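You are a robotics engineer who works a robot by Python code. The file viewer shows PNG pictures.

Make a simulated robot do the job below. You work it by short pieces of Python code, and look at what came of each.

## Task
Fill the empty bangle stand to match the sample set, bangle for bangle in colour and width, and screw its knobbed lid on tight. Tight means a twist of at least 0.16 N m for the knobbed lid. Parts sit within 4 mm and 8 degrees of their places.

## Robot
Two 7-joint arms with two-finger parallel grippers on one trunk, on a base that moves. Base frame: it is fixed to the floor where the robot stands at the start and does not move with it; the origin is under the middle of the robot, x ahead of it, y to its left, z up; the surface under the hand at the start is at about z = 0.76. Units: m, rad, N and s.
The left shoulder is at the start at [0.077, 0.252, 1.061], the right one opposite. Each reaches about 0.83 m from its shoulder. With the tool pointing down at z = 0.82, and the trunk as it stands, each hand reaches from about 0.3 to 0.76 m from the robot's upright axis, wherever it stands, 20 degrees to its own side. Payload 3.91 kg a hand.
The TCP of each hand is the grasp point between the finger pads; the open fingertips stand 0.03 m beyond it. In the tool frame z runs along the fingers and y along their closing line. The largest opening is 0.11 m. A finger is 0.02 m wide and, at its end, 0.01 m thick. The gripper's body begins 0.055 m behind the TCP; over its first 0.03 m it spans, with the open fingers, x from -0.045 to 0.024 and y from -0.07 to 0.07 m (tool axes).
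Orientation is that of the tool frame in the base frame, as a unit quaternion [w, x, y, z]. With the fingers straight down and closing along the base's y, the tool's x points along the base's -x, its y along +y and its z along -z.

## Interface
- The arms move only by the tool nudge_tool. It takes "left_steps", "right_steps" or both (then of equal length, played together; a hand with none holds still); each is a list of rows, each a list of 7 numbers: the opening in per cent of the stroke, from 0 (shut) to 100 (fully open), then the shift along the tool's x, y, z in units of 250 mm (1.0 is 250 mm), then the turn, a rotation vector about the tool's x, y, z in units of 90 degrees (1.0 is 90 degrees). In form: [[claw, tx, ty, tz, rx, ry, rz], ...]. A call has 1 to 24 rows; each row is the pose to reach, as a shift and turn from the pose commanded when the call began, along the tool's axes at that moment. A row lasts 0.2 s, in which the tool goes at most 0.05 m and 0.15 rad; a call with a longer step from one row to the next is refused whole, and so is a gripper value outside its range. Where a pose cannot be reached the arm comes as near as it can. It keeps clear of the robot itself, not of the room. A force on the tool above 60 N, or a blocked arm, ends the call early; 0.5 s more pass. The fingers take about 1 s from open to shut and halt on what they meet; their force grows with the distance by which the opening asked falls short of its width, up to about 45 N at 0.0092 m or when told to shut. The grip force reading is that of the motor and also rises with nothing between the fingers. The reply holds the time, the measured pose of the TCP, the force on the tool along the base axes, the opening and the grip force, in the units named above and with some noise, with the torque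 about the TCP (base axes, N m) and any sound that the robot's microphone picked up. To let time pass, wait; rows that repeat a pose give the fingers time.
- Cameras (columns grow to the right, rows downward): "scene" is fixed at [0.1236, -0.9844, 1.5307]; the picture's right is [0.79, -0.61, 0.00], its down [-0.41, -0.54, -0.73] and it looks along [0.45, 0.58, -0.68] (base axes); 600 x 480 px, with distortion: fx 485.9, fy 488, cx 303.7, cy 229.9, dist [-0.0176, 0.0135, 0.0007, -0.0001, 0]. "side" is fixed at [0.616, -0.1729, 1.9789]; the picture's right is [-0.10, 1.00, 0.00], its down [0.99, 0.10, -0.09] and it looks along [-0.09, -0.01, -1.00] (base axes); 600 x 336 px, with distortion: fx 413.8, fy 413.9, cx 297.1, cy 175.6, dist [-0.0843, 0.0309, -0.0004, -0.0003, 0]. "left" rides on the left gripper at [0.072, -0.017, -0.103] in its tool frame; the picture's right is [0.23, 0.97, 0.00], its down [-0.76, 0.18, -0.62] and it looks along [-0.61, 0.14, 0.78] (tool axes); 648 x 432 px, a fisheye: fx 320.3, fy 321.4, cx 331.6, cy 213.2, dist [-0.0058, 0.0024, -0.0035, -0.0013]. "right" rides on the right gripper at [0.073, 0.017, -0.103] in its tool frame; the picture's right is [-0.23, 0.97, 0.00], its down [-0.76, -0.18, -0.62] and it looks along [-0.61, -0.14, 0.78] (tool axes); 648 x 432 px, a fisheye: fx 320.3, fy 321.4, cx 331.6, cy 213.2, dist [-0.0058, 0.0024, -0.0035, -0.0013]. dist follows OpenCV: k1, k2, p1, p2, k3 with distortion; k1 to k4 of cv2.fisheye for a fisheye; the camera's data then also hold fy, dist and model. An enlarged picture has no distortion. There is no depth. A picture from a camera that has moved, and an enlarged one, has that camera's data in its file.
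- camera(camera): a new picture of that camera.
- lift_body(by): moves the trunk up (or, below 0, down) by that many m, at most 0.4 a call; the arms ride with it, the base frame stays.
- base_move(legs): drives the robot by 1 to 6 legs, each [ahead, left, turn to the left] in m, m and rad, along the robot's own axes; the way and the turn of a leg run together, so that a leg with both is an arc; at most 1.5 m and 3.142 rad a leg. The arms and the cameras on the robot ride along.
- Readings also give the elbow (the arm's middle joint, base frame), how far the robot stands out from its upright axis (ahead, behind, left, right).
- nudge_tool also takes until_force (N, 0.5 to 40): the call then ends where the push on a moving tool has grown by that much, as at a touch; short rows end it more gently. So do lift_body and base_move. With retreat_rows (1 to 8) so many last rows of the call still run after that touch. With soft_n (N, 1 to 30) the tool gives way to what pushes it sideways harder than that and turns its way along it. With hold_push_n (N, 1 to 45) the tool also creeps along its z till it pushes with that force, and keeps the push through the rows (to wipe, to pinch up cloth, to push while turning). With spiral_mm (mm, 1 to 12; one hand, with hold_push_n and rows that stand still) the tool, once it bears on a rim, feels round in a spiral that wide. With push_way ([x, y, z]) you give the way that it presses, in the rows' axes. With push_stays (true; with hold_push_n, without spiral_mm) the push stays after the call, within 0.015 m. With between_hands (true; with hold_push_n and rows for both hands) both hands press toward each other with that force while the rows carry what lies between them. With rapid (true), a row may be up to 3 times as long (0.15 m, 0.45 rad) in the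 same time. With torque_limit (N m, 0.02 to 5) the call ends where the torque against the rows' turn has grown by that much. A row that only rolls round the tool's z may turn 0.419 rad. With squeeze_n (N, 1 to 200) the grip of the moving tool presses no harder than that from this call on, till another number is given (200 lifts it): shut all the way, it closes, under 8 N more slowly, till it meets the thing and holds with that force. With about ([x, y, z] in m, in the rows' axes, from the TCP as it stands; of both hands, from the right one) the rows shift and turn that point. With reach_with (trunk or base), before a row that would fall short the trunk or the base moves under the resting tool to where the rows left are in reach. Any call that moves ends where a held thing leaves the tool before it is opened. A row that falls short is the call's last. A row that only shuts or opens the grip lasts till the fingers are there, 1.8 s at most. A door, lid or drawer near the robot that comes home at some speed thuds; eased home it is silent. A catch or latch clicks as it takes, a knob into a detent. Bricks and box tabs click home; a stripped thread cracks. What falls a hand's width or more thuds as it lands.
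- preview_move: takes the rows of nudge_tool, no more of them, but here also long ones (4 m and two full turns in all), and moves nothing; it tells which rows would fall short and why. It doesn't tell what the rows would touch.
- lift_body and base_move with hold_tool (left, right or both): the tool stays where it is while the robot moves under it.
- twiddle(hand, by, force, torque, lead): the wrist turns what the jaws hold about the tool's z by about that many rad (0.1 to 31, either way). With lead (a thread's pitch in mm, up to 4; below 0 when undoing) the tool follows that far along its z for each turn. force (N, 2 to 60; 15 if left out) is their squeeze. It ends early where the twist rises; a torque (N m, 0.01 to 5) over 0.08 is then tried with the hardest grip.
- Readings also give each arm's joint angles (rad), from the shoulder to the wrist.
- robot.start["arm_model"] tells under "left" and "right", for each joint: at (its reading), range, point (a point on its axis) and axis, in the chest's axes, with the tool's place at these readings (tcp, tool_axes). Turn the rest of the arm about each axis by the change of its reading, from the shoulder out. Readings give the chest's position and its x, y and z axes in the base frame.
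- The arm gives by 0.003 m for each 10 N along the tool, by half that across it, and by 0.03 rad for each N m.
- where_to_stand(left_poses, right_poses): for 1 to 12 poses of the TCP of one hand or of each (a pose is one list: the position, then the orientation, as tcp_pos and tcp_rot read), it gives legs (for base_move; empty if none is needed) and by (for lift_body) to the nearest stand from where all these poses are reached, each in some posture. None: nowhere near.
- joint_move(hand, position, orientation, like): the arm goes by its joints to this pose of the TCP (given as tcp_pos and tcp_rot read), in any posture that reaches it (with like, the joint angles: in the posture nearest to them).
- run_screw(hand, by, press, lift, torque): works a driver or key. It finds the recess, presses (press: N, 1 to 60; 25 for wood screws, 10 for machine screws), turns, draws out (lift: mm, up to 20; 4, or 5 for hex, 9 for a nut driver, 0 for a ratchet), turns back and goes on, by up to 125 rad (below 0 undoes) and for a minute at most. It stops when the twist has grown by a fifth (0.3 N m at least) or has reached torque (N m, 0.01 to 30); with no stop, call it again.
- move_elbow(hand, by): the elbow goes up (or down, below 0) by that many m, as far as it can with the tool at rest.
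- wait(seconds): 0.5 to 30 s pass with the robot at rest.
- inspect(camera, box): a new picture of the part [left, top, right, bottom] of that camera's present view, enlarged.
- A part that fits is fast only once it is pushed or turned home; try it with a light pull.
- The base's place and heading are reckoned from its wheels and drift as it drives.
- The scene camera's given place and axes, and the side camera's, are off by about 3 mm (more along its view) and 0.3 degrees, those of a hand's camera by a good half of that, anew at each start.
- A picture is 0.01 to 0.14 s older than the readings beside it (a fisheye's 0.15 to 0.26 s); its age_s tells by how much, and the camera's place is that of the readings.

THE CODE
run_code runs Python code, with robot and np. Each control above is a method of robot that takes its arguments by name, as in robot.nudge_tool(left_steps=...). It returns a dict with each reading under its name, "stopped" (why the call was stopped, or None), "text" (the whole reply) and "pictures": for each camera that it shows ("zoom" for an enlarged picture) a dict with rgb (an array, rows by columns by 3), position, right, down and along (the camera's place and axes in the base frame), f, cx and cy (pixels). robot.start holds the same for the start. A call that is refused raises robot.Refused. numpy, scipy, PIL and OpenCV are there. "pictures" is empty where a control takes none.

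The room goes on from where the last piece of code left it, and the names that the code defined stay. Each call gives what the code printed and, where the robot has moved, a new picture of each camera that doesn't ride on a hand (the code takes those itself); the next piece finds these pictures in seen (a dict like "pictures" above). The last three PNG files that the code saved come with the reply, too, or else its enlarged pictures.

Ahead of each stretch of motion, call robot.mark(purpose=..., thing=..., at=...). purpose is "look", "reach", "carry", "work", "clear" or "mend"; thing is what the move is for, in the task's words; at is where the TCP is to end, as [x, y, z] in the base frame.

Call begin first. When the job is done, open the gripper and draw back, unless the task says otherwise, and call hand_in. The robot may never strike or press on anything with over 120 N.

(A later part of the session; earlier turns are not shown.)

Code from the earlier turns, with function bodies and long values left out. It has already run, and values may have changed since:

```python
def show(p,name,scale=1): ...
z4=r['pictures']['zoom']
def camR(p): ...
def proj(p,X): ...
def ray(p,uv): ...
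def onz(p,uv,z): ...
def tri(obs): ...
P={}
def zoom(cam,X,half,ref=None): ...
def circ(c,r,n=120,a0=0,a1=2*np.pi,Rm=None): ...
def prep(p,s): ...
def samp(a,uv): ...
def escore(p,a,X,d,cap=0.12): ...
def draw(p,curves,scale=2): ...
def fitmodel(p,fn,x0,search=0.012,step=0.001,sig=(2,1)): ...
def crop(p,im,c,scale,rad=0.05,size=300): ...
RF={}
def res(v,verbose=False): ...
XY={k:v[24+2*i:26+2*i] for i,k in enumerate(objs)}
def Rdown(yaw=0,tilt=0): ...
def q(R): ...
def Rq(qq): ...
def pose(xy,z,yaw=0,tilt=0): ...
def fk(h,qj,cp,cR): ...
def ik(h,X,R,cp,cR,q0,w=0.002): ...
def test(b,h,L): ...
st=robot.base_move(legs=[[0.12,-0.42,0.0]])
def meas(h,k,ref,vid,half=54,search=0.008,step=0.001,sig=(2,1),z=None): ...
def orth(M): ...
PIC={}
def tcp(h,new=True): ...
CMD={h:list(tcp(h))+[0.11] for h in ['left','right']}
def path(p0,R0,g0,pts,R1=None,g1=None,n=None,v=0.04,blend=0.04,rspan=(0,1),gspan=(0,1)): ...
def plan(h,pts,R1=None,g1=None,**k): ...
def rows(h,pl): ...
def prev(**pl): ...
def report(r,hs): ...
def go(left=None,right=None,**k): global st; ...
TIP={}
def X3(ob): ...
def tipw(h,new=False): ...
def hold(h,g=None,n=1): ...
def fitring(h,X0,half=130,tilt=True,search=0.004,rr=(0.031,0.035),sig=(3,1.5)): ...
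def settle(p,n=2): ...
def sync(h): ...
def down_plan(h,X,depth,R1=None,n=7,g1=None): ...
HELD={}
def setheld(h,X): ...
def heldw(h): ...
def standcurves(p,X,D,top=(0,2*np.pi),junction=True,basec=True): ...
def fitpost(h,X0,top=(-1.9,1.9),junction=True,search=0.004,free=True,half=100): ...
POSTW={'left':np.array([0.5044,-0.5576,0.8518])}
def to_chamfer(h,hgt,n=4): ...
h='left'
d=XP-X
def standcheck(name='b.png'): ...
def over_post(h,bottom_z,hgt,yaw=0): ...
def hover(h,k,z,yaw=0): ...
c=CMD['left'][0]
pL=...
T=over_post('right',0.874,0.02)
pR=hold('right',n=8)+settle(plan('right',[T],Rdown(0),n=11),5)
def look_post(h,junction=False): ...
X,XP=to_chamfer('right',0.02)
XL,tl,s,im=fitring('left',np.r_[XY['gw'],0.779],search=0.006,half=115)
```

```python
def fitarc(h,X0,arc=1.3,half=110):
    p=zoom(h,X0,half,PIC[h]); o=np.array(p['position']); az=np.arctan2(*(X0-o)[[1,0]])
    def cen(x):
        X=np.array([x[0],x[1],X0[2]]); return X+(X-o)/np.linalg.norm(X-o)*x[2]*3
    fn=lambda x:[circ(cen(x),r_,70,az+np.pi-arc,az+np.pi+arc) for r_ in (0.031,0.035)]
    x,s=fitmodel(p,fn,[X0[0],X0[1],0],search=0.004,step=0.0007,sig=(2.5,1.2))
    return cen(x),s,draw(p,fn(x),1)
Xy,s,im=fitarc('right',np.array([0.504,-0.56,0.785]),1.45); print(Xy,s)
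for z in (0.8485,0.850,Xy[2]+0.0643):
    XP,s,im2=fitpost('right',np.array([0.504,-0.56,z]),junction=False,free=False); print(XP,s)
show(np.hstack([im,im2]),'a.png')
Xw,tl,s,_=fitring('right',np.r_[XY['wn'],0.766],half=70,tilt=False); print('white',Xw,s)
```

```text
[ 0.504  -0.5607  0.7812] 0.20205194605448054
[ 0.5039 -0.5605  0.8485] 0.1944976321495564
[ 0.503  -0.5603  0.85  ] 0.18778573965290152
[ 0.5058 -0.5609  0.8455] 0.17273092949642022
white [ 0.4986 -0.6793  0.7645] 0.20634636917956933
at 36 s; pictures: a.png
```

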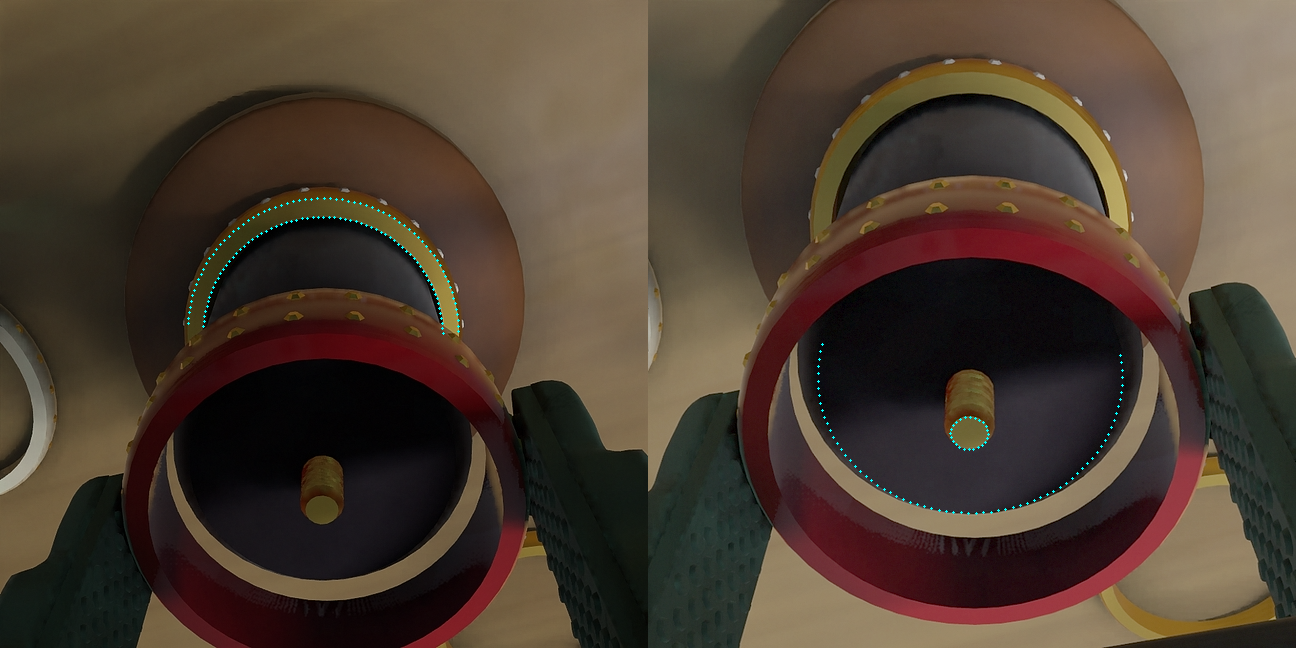

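```python
h='right'; sync(h); c=CMD[h][0]
pR=plan(h,[c+[-0.0003,-0.0005,-0.005],c+[-0.0003,-0.0005,-0.0665]],n=13,blend=0.003)
pL=settle(down_plan('left',XL,0.015,n=9),4)
go(left=pL,right=pR,until_force=4)
tcp('right'); show(zoom('right',heldw('right'),150,PIC['right']),'a.png'); standcheck()
XL,tl,s,im=fitring('left',XL,search=0.004); dL=XL-tipw('left'); print(XL,tl,s,dL); show(im,'c.png'); print(heldw('right'))
```

```text
t 39.7 stopped: stopped in row 13 (right hand): the force on the tool changed by as much as was asked; the commanded pose now lies on the row's line, as far along as the tool got {"left joints allow a turn about the tool's z of": [0.349, -5.585], "right joints allow a turn about the tool's z of": [1.396, -4.538], 'stopped in row 13 (right hand)': "the force on the tool changed by as much as was asked; the commanded pose now lies on the row's line, as far along as the tool got"}
  left tcp [0.5956 0.1061 0.7912] err [ 1.4818 -1.7432 -2.2503] rot err [ 0.0011  0.0007 -0.0029] gap 0.0952 0.1 F [-0.2, 0.3, 0.2] [-0.02, 0.0, 0.0] 
   q [2.068, 1.347, -1.733, 1.564, -1.585, 1.342, -2.651] elbow [0.2968, 0.147, 1.0514] chest [0.1729, -0.4242, 1.0716]
  right tcp [ 0.5012 -0.5579  0.8209] err [-0.2296  1.6173  1.7763] rot err [0.     0.0003 0.0002] gap 0.0709 12.6 F [-0.4, -0.4, -0.4] [-0.02, 0.0, -0.03] 
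   q [-0.834, 2.517, 1.21, 2.215, 1.527, -1.283, 1.562] elbow [0.4704, -0.853, 1.0997] chest [0.1729, -0.4242, 1.0716]
t: 39.7
left_tcp_pos: [0.5935, 0.1078, 0.7901]
left_tcp_rot: [0.001, -0.13, 0.991, 0.0]
left_ft_force: [-0.2, 0.3, 0.2]
left_wrist_torque: [-0.02, 0.0, 0.0]
left_finger_gap: 0.0952
left_finger_force: 0.1
left_joint angles: [2.068, 1.347, -1.733, 1.564, -1.585, 1.342, -2.651]
left_elbow: [0.2968, 0.147, 1.0514]
right_tcp_pos: [0.5018, -0.5579, 0.8204]
right_tcp_rot: [0.0, -0.001, 1.0, -0.001]
right_ft_force: [-0.4, -0.4, -0.4]
right_wrist_torque: [-0.02, 0.0, -0.03]
right_finger_gap: 0.0709
right_finger_force: 12.6
right_joint angles: [-0.834, 2.517, 1.21, 2.215, 1.527, -1.283, 1.562]
right_elbow: [0.4704, -0.853, 1.0997]
left joints allow a turn about the tool's z of: [0.349, -5.585]
right joints allow a turn about the tool's z of: [1.396, -4.538]
trunk travel left (down, up): [-0.324, 0.19]
robot x, y, heading: [0.1164, -0.424, -0.007]
stands out: [0.525, 0.312, 0.629, 0.496]
chest position: [0.1729, -0.4242, 1.0716]
chest axes: [[0.8452, -0.0063, -0.5344], [0.0075, 1.0, 0.0001], [0.5344, -0.0041, 0.8452]]
stopped in row 13 (right hand): the force on the tool changed by as much as was asked; the commanded pose now lies on the row's line, as far along as the tool got
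[0.593  0.1073 0.7802] [0.0009 0.0056] 0.18999622607501554 [-0.0001  0.0015  0.0166]
[ 0.5044 -0.5589  0.8031]
at 40 s; pictures: scene, side, a.png, b.png, c.png
```

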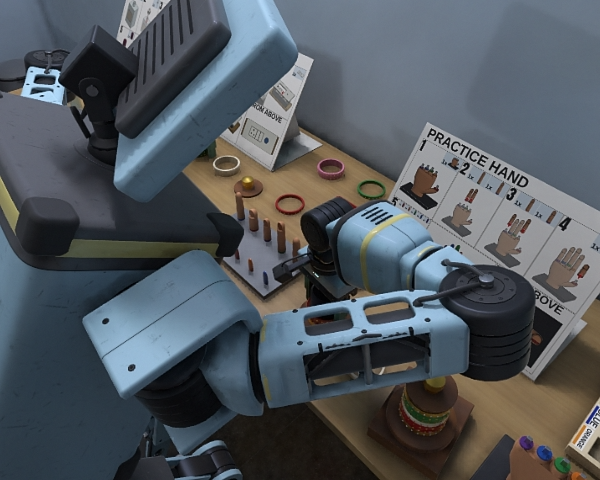

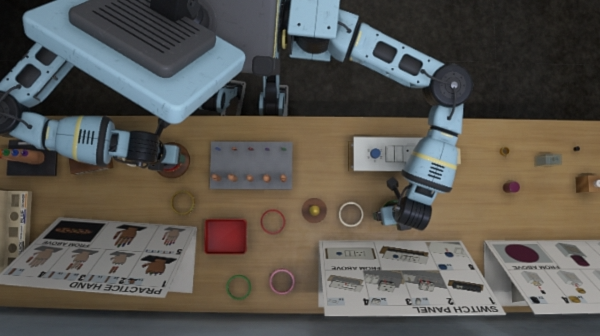

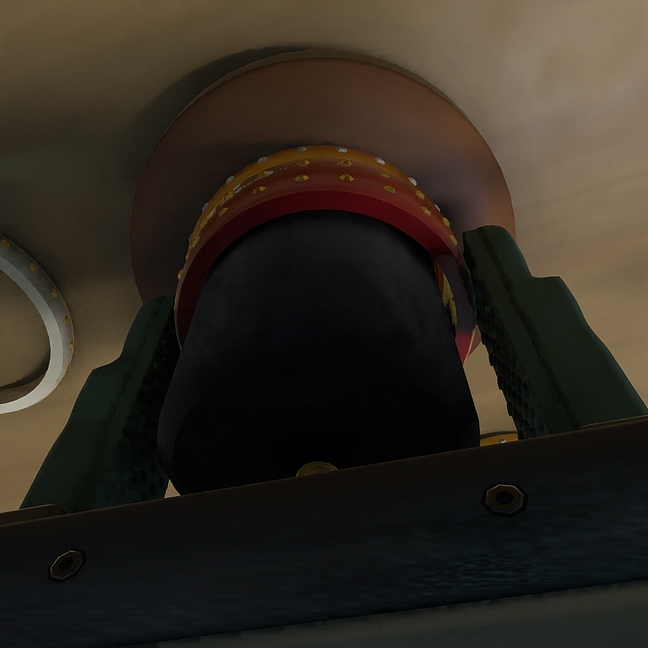

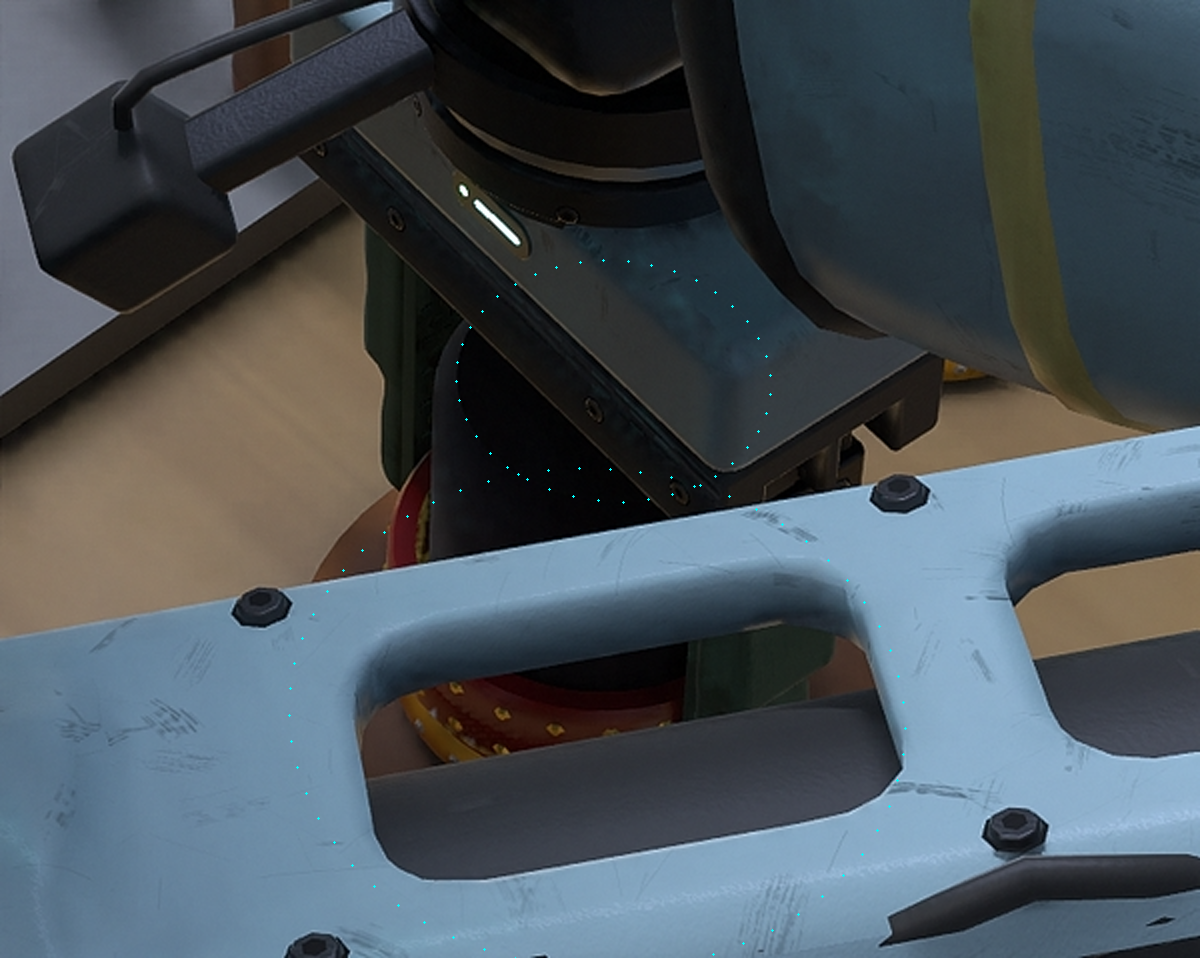

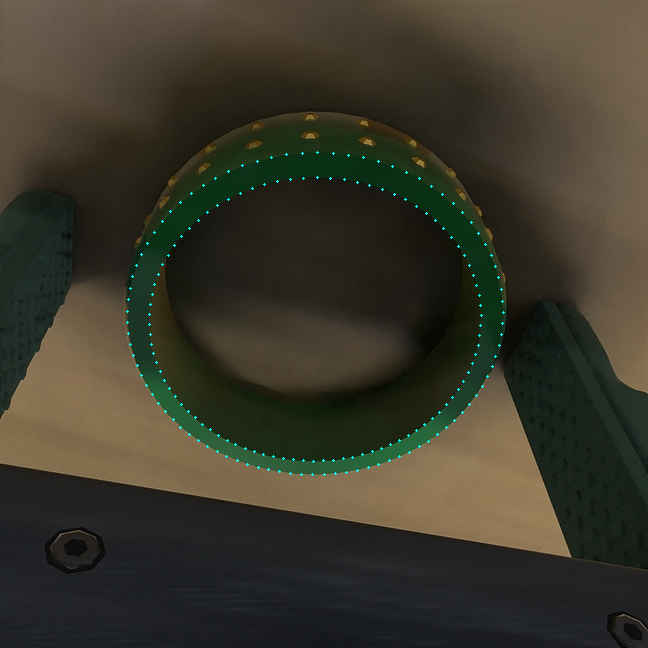

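```python
print('plinth',onz(z4,(533/2,93/2),0.76),onz(z4,(567/2,349/2),0.76))
XY['wn']=np.array([0.4986,-0.6785])
robot.mark(purpose='clear',thing='wide red bangle',at=[0.502,-0.56,0.91])
sync('left'); sync('right'); go(left=hold('left',0.0),right=hold('right',0.09))
XL,tl,s,im=fitring('left',XL,search=0.003); print(XL,tl,s,XL-tipw('left')); setheld('left',XL)
sync('right'); c=CMD['right'][0]
pR=plan('right',[[c[0],c[1],0.915],hover('right','wn',0.915,-45),hover('right','wn',0.825,-45)],Rdown(-45),0.09,n=17,blend=0.025,rspan=(0.15,0.8))
prev(right=pR)
robot.mark(purpose='reach',thing='narrow white bangle',at=[*map(float,XY['wn']),0.79])
go(right=settle(pR))
XR,tl,s,im2=fitring('right',np.r_[XY['wn'],0.765],search=0.006,half=115); print(XR,tl,s,XR-tipw('right'))
show(np.hstack([im,im2]),'a.png'); show(PIC['right'],'c.png',1.5); standcheck();
```

```text
plinth [ 0.414  -0.7718  0.76  ] [ 0.5425 -0.7364  0.76  ]
t 41.9 stopped: None {'left_mean force': [0.1, 0.09, -0.01], 'right_mean force': [0.02, -0.01, 0.14], "left joints allow a turn about the tool's z of": [0.349, -5.585], "right joints allow a turn about the tool's z of": [1.396, -4.538]}
  left tcp [0.5956 0.106  0.7911] err [-0.0065 -0.1517 -0.0219] rot err [-0.0005  0.0001 -0.    ] gap 0.07 12.1 F [-0.1, 0.5, 0.8] [-0.02, 0.0, 0.03] 
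   q [2.068, 1.349, -1.733, 1.564, -1.585, 1.342, -2.651] elbow [0.2968, 0.147, 1.0514] chest [0.1729, -0.4242, 1.0716]
  right tcp [ 0.5012 -0.5579  0.8209] err [-0.005   0.0108 -0.0053] rot err [0.     0.0001 0.0001] gap 0.0899 0.1 F [-0.5, 0.1, -0.2] [0.0, 0.01, 0.03] 
   q [-0.836, 2.517, 1.21, 2.215, 1.527, -1.283, 1.562] elbow [0.4704, -0.853, 1.0997] chest [0.1729, -0.4242, 1.0716]
[0.5933 0.1059 0.7804] [-0.0005  0.0093] 0.18490566351277132 [0.0002 0.0002 0.0169]
every row is in reach
t 45.8 stopped: None {'left_mean force': [0.01, -0.28, -0.63], 'right_mean force': [0.42, 0.32, 0.26], "right joints allow a turn about the tool's z of": [0.873, -5.061]}
  right tcp [ 0.497  -0.6802  0.8226] err [-1.7581 -2.1374 -2.4304] rot err [ 0.0042 -0.0033  0.0015] gap 0.0899 0.0 F [-0.5, 0.1, 0.4] [-0.03, 0.03, -0.02] 
   q [-0.792, 2.105, 1.131, 2.307, 1.482, -1.307, 2.033] elbow [0.3761, -0.9516, 1.0958] chest [0.1724, -0.4238, 1.0762]
[ 0.4976 -0.6807  0.7636] [ 0.0034 -0.0006] 0.2021087204088663 [ 0.0007 -0.0002 -0.0277]
at 46 s; pictures: scene, side, a.png, c.png, b.png
```

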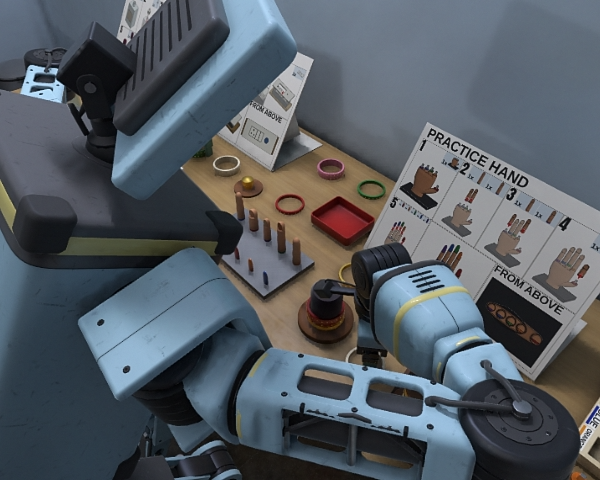

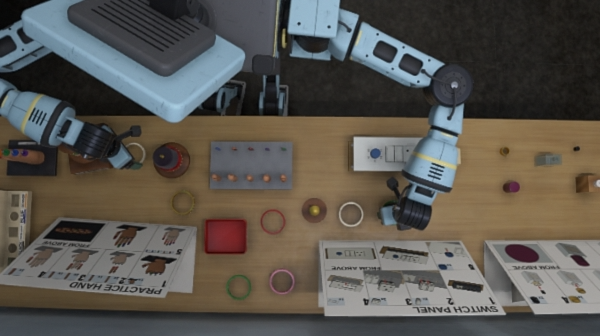

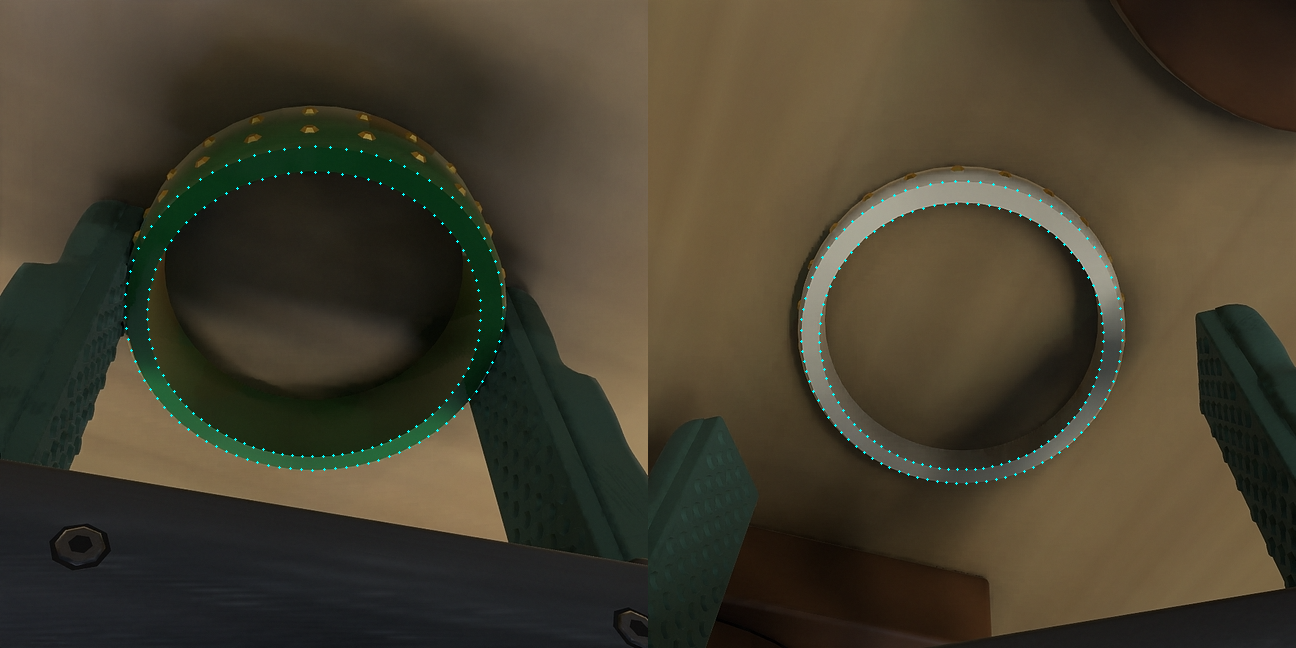

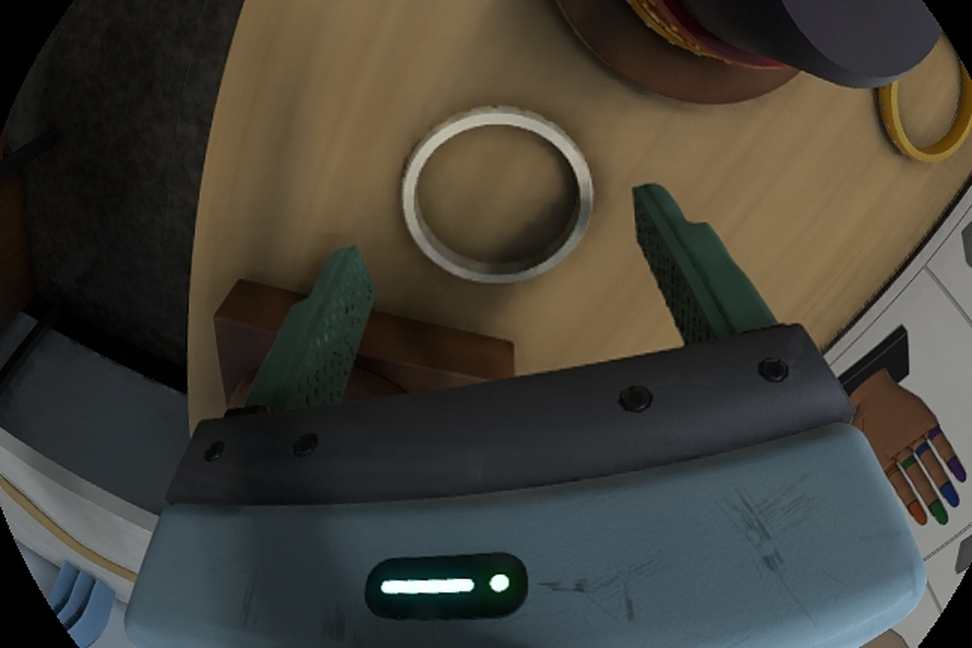

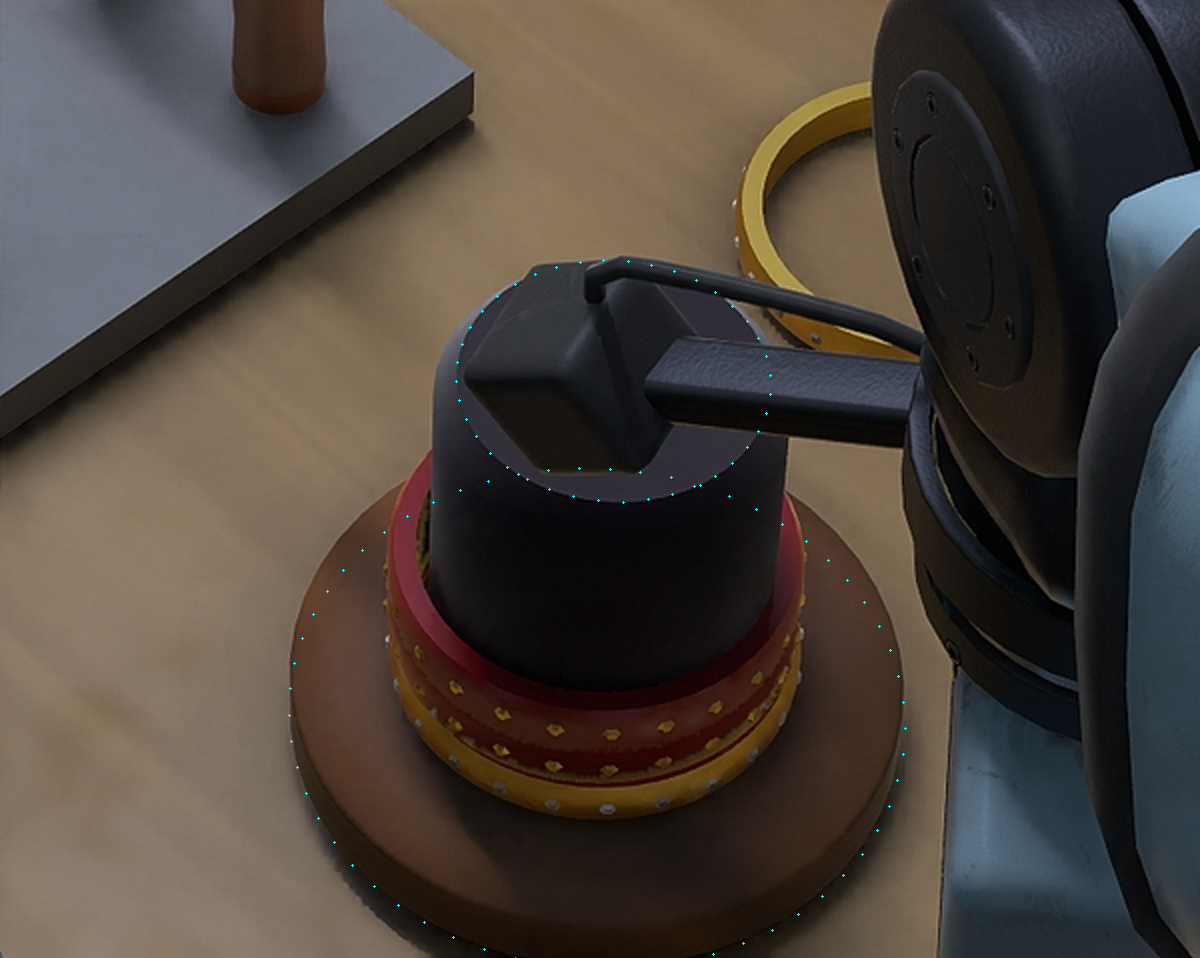

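```python
def grasp(h,X,depth,mind):
    go(**{h:down_plan(h,X,depth)},until_force=6)
    X,tl,s,im=fitring(h,X,search=0.004); d=X-tipw(h); print(X,tl,s,d); show(im,'a.png')
    if s>0.15 and abs(d[:2]).max()<0.004 and d[2]>mind:
        sync(h); go(**{h:hold(h,0.0)})
        X,tl,s,im2=fitring(h,X,search=0.003); print(X,tl,s,X-tipw(h)); setheld(h,X); show(np.hstack([im,im2]),'a.png')
        return True
    return False
print(grasp('right',XR,0.006,0.0042))
```

```text
t 47.9 stopped: None {"right joints allow a turn about the tool's z of": [0.873, -5.061]}
  right tcp [ 0.4997 -0.6789  0.79  ] err [2.0227 1.3979 1.1316] rot err [-0.0001  0.0023  0.0004] gap 0.0899 0.1 F [0.7, 0.2, 1.8] [-0.04, 0.06, -0.01] 
   q [-0.852, 2.129, 1.08, 2.274, 1.4, -1.244, 2.046] elbow [0.3851, -0.9491, 1.081] chest [0.1723, -0.4237, 1.0762]
[ 0.4981 -0.6793  0.7643] [0.0093 0.0035] 0.19233513396828852 [-0.0015  0.      0.0055]
t 49.7 stopped: None {'left_mean force': [0.08, -0.17, -0.09], 'right_mean force': [-0.15, 0.16, 0.14], "right joints allow a turn about the tool's z of": [0.873, -5.061]}
  right tcp [ 0.4996 -0.6789  0.79  ] err [-0.1206  0.0115  0.0076] rot err [-0.0007  0.001  -0.0003] gap 0.0704 12.5 F [0.4, 0.3, -0.1] [0.01, -0.01, 0.01] 
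   q [-0.85, 2.131, 1.08, 2.274, 1.401, -1.244, 2.047] elbow [0.3851, -0.9491, 1.081] chest [0.1724, -0.4238, 1.0762]
[ 0.4985 -0.6792  0.7641] [-0.0015 -0.0028] 0.1888594149028684 [-0.0009  0.0002  0.0053]
True
at 50 s; pictures: scene, side, a.png
```

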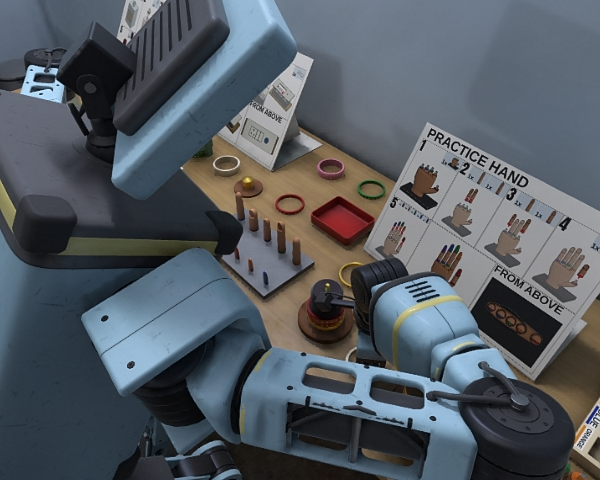

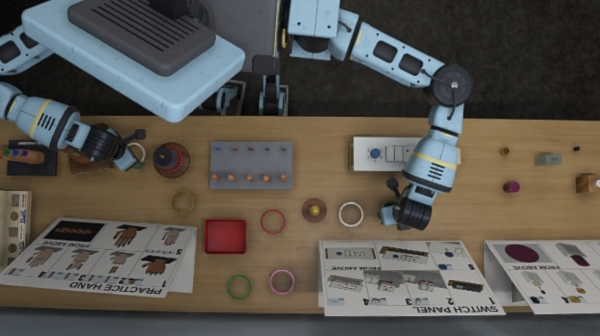

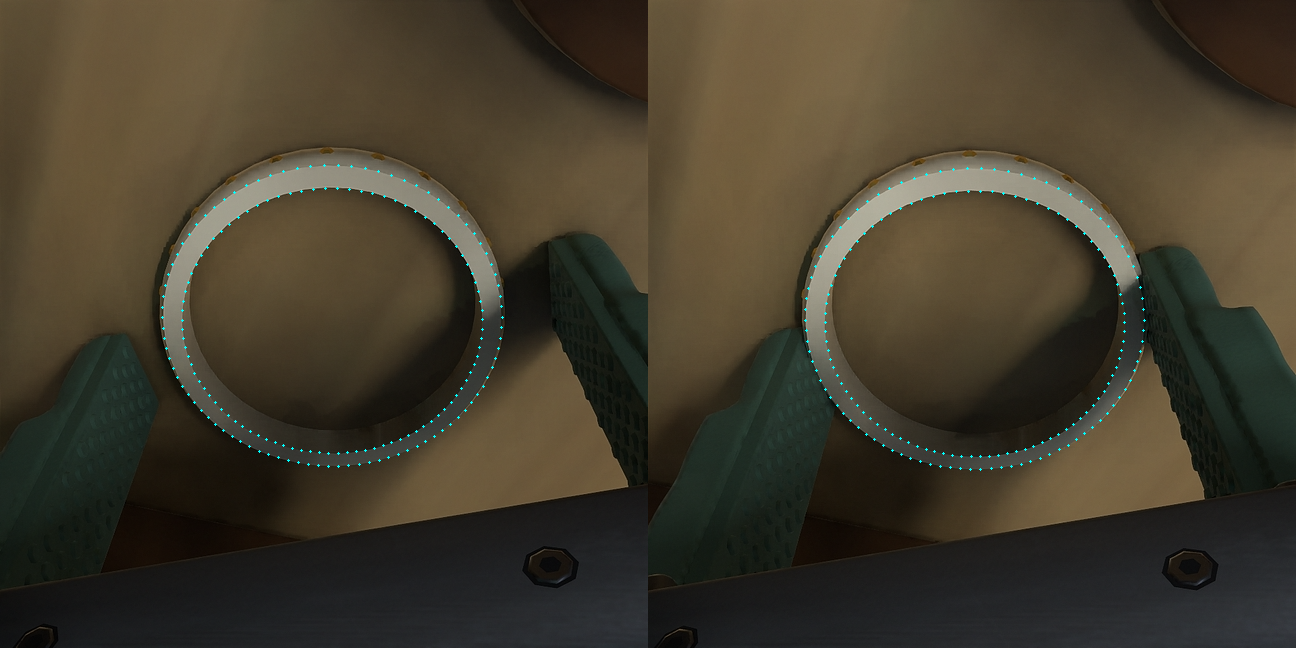

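```python
POSTW['right']=np.array([0.5048,-0.5605,0.8478])
tcp('left'); sync('left'); sync('right')
T=over_post('right',POSTW['right'][2]+0.003,0.009,-45); c=CMD['right'][0]
pR=plan('right',[[c[0],c[1],0.92],[T[0],T[1],0.92],T],Rdown(-45),n=15,blend=0.025)
c=CMD['left'][0]; pL=plan('left',[[c[0],c[1],0.92],[0.55,-0.18,0.93]],Rdown(0),n=15,blend=0.07,rspan=(0.2,1))
robot.mark(purpose='carry',thing='narrow white bangle',at=[float(T[0]),float(T[1]),0.838])
go(left=settle(pL),right=settle(pR))
def look_post2(h,below,arc=1.3):
    X,tl,s,im=fitring(h,heldw(h),search=0.0015); print('ring',X,tl,s,X-tipw(h)); setheld(h,X)
    Xb,s,im3=fitarc(h,POSTW[h]+[0,0,-0.0745+below],arc); print('below',Xb,s,'-> post z',Xb[2]+0.0745-below)
    XP,s,im2=fitpost(h,POSTW[h],search=0.004,junction=False); print('post free',XP,s)
    XP,s,im2=fitpost(h,POSTW[h],search=0.004,junction=False,free=False); print('post',XP,s,'d',XP-X)
    show(np.hstack([im,im2,im3]),'a.png'); return X,XP
X,XP=look_post2('right',0.029)
```

```text
t 53.3 stopped: None {'left_mean force': [-0.28, 0.02, -0.11], 'right_mean force': [-0.12, 0.22, 0.32], "left joints allow a turn about the tool's z of": [0.873, -5.061], "right joints allow a turn about the tool's z of": [0.698, -5.236]}
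  left tcp [ 0.5512 -0.1791  0.93  ] err [1.2144 0.8856 0.026 ] rot err [-0.0051 -0.0043  0.0015] gap 0.07 12.8 F [0.4, 0.5, -0.8] [-0.01, -0.02, -0.02] 
   q [2.288, 0.995, -1.564, 2.131, -1.429, 1.635, -1.991] elbow [0.396, 0.0896, 1.093] chest [0.1732, -0.4245, 1.0729]
  right tcp [ 0.5076 -0.5588  0.8879] err [1.7557 1.3903 2.1301] rot err [ 0.0024 -0.0003 -0.    ] gap 0.0704 11.6 F [0.4, -0.1, 0.7] [0.0, 0.03, -0.02] 
   q [-0.677, 2.498, 1.262, 2.215, 1.721, -1.328, 2.288] elbow [0.4571, -0.8559, 1.1463] chest [0.1732, -0.4245, 1.0729]
ring [ 0.5066 -0.559   0.862 ] [-0.0063  0.0021] 0.17384543230918645 [-0.0008  0.0003  0.0053]
below [ 0.5043 -0.5609  0.8024] 0.1742587161427036 -> post z 0.8479209853669073
post free [ 0.5049 -0.5618  0.8483] 0.1585863924108593
post [ 0.5051 -0.5621  0.8478] 0.1581775363701819 d [-0.0015 -0.0032 -0.0142]
at 53 s; pictures: scene, side, a.png
```

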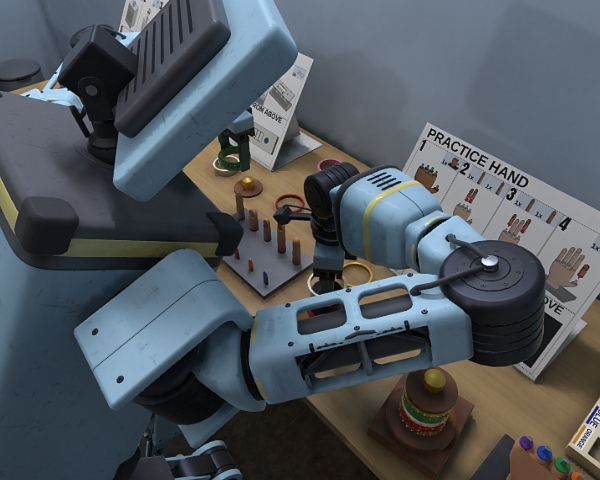

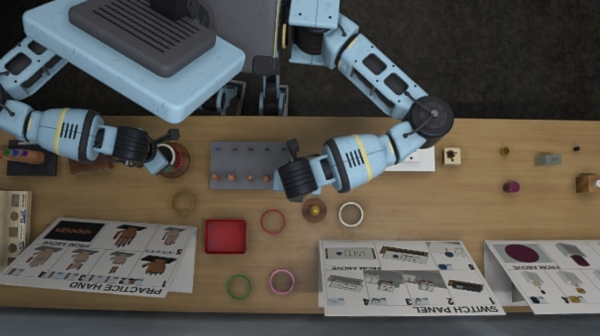

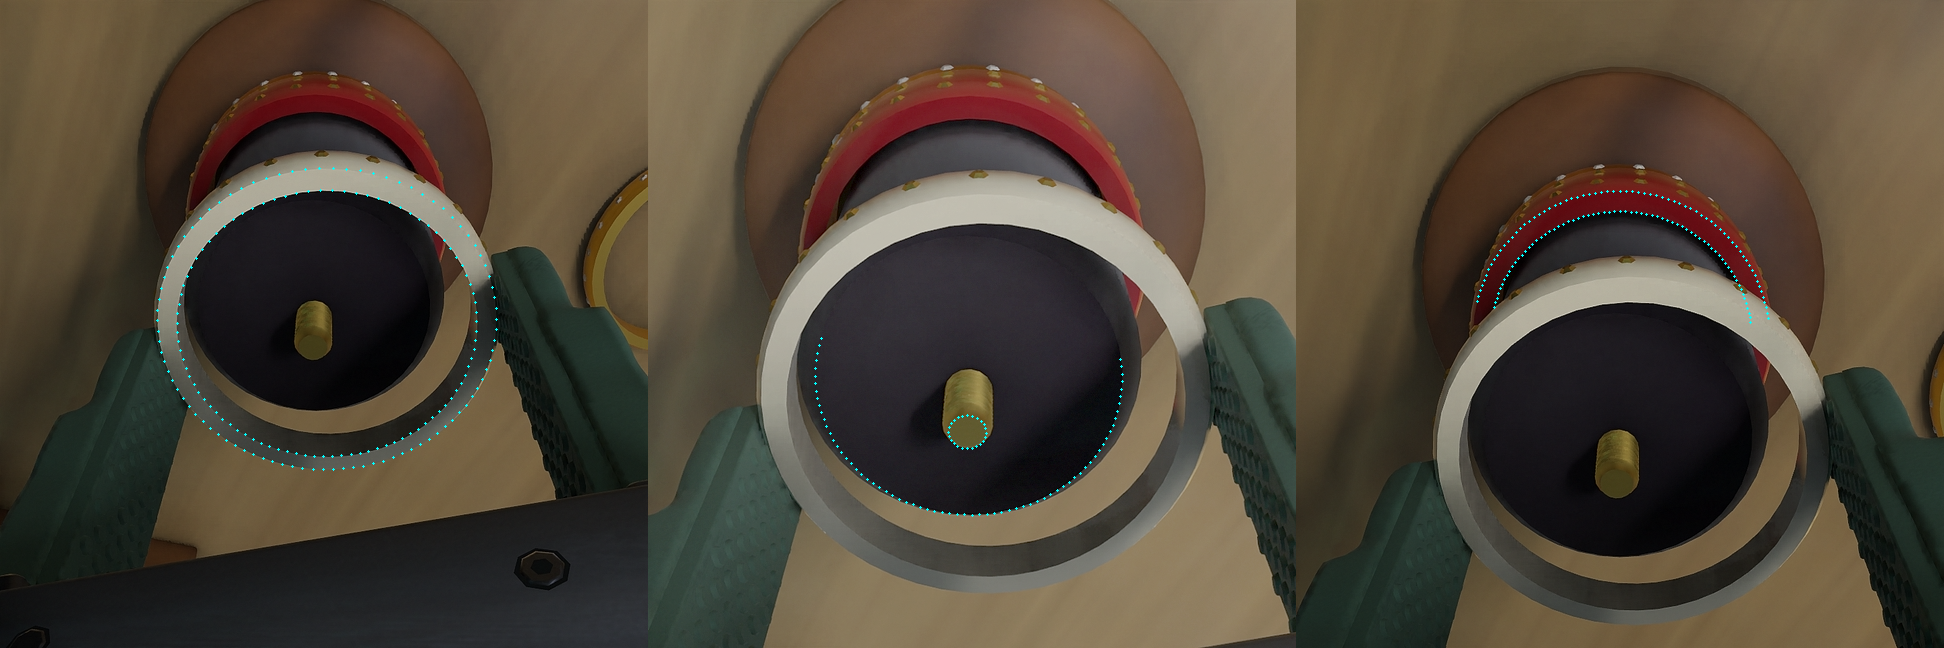

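```python
def slide(h,d,dz,first=0.006,n=10):
    sync(h); c=CMD[h][0]
    go(**{h:plan(h,[c+[d[0],d[1],-first],c+[d[0],d[1],-dz]],n=n,blend=0.003)},until_force=4)
    print('held at',heldw(h)); show(zoom(h,heldw(h),150,PIC[h]),'a.png'); standcheck()
_go=go
def go(left=None,right=None,**k):
    global st
    pl={h:v for h,v in (('left',left),('right',right)) if v is not None}
    st=robot.nudge_tool(**{h+'_steps':rows(h,v) for h,v in pl.items()},**k)
    for h,v in pl.items(): CMD[h]=list(v[-1])
    report(st,pl)
    return st
slide('right',[-0.0016,-0.003],0.0505)
```

```text
t 55.2 stopped: stopped in row 6 (right hand): the force on the tool changed by as much as was asked; the commanded pose now lies on the row's line, as far along as the tool got {"right joints allow a turn about the tool's z of": [0.698, -5.236], 'stopped in row 6 (right hand)': "the force on the tool changed by as much as was asked; the commanded pose now lies on the row's line, as far along as the tool got"}
  right tcp [ 0.5056 -0.5622  0.8668] err [-0.4629 -0.359  29.4231] rot err [ 0.0035 -0.001   0.0021] gap 0.0704 12.3 F [0.0, 4.2, -0.3] [0.08, 0.02, 0.01] 
   q [-0.716, 2.487, 1.236, 2.227, 1.662, -1.304, 2.299] elbow [0.4588, -0.859, 1.1327] chest [0.1726, -0.4236, 1.072]
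held at [ 0.5046 -0.5622  0.8409]
at 55 s; pictures: scene, side, a.png, b.png
```

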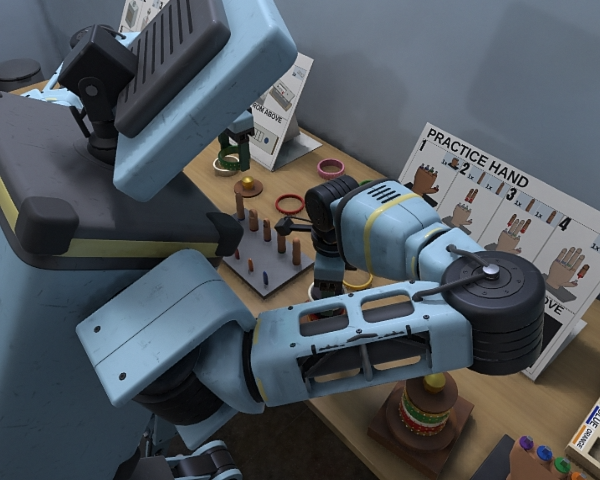

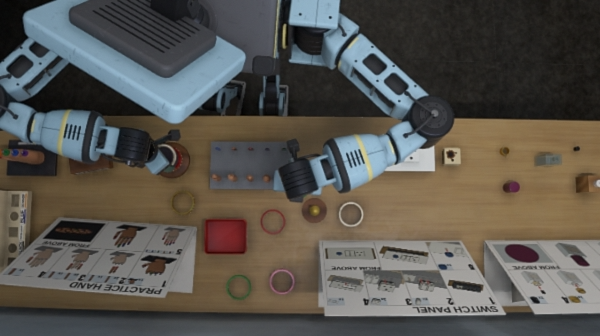

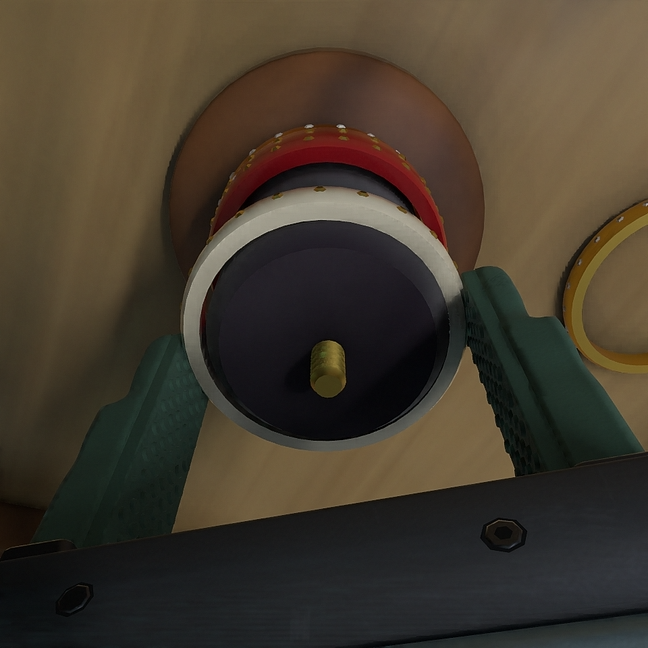

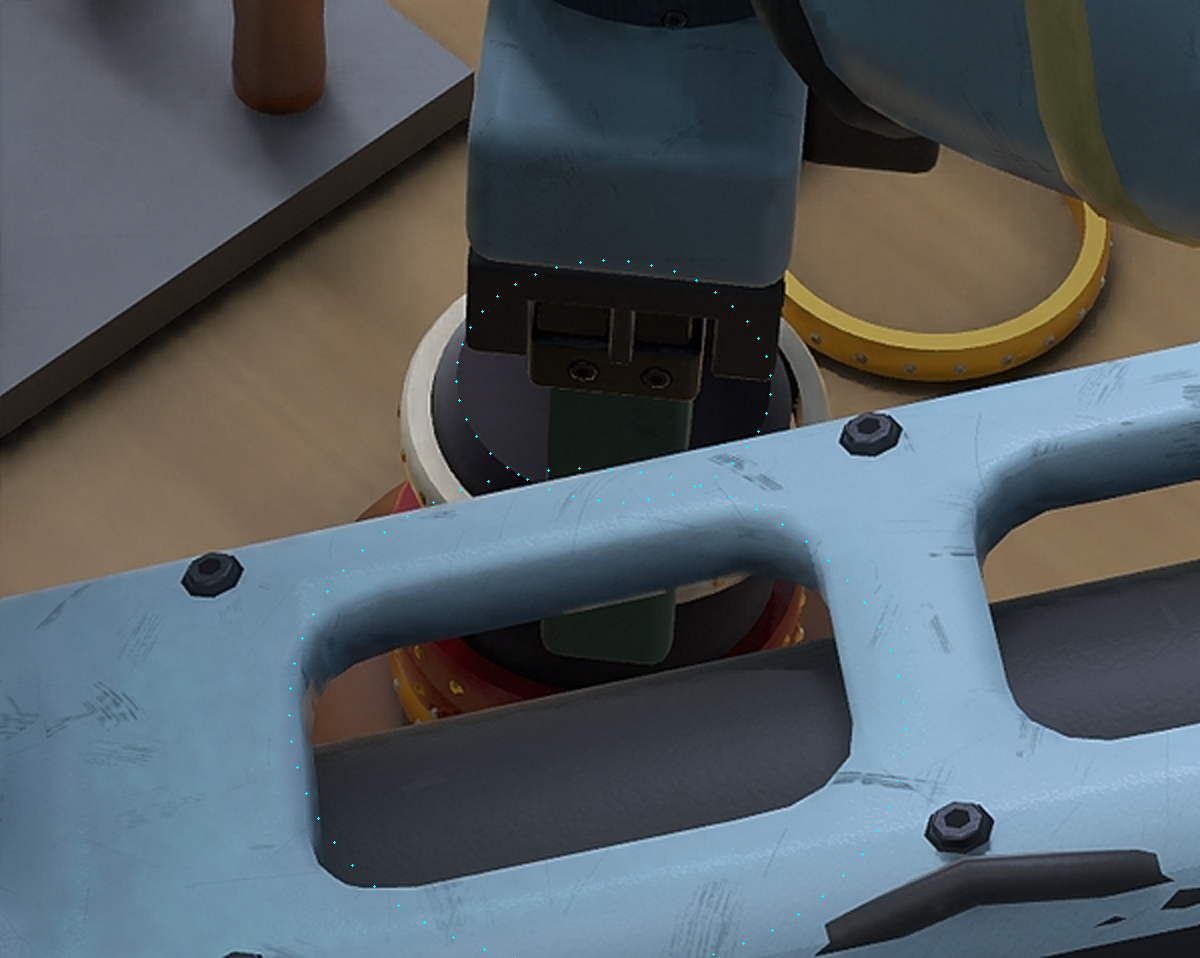

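```python
slide('right',[0.0,0.0015],0.029,first=0.003,n=7)
```

```text
t 56.9 stopped: None {"right joints allow a turn about the tool's z of": [0.698, -5.236]}
  right tcp [ 0.5045 -0.5615  0.8374] err [-1.0077 -0.8134 -0.3903] rot err [-0.0039  0.0009 -0.0003] gap 0.0703 12.6 F [-0.3, 0.6, -0.4] [0.01, -0.01, 0.0] 
   q [-0.761, 2.506, 1.183, 2.218, 1.588, -1.26, 2.318] elbow [0.4659, -0.8513, 1.1197] chest [0.1726, -0.424, 1.072]
held at [ 0.5035 -0.5616  0.8115]
at 57 s; pictures: scene, side, a.png, b.png
```

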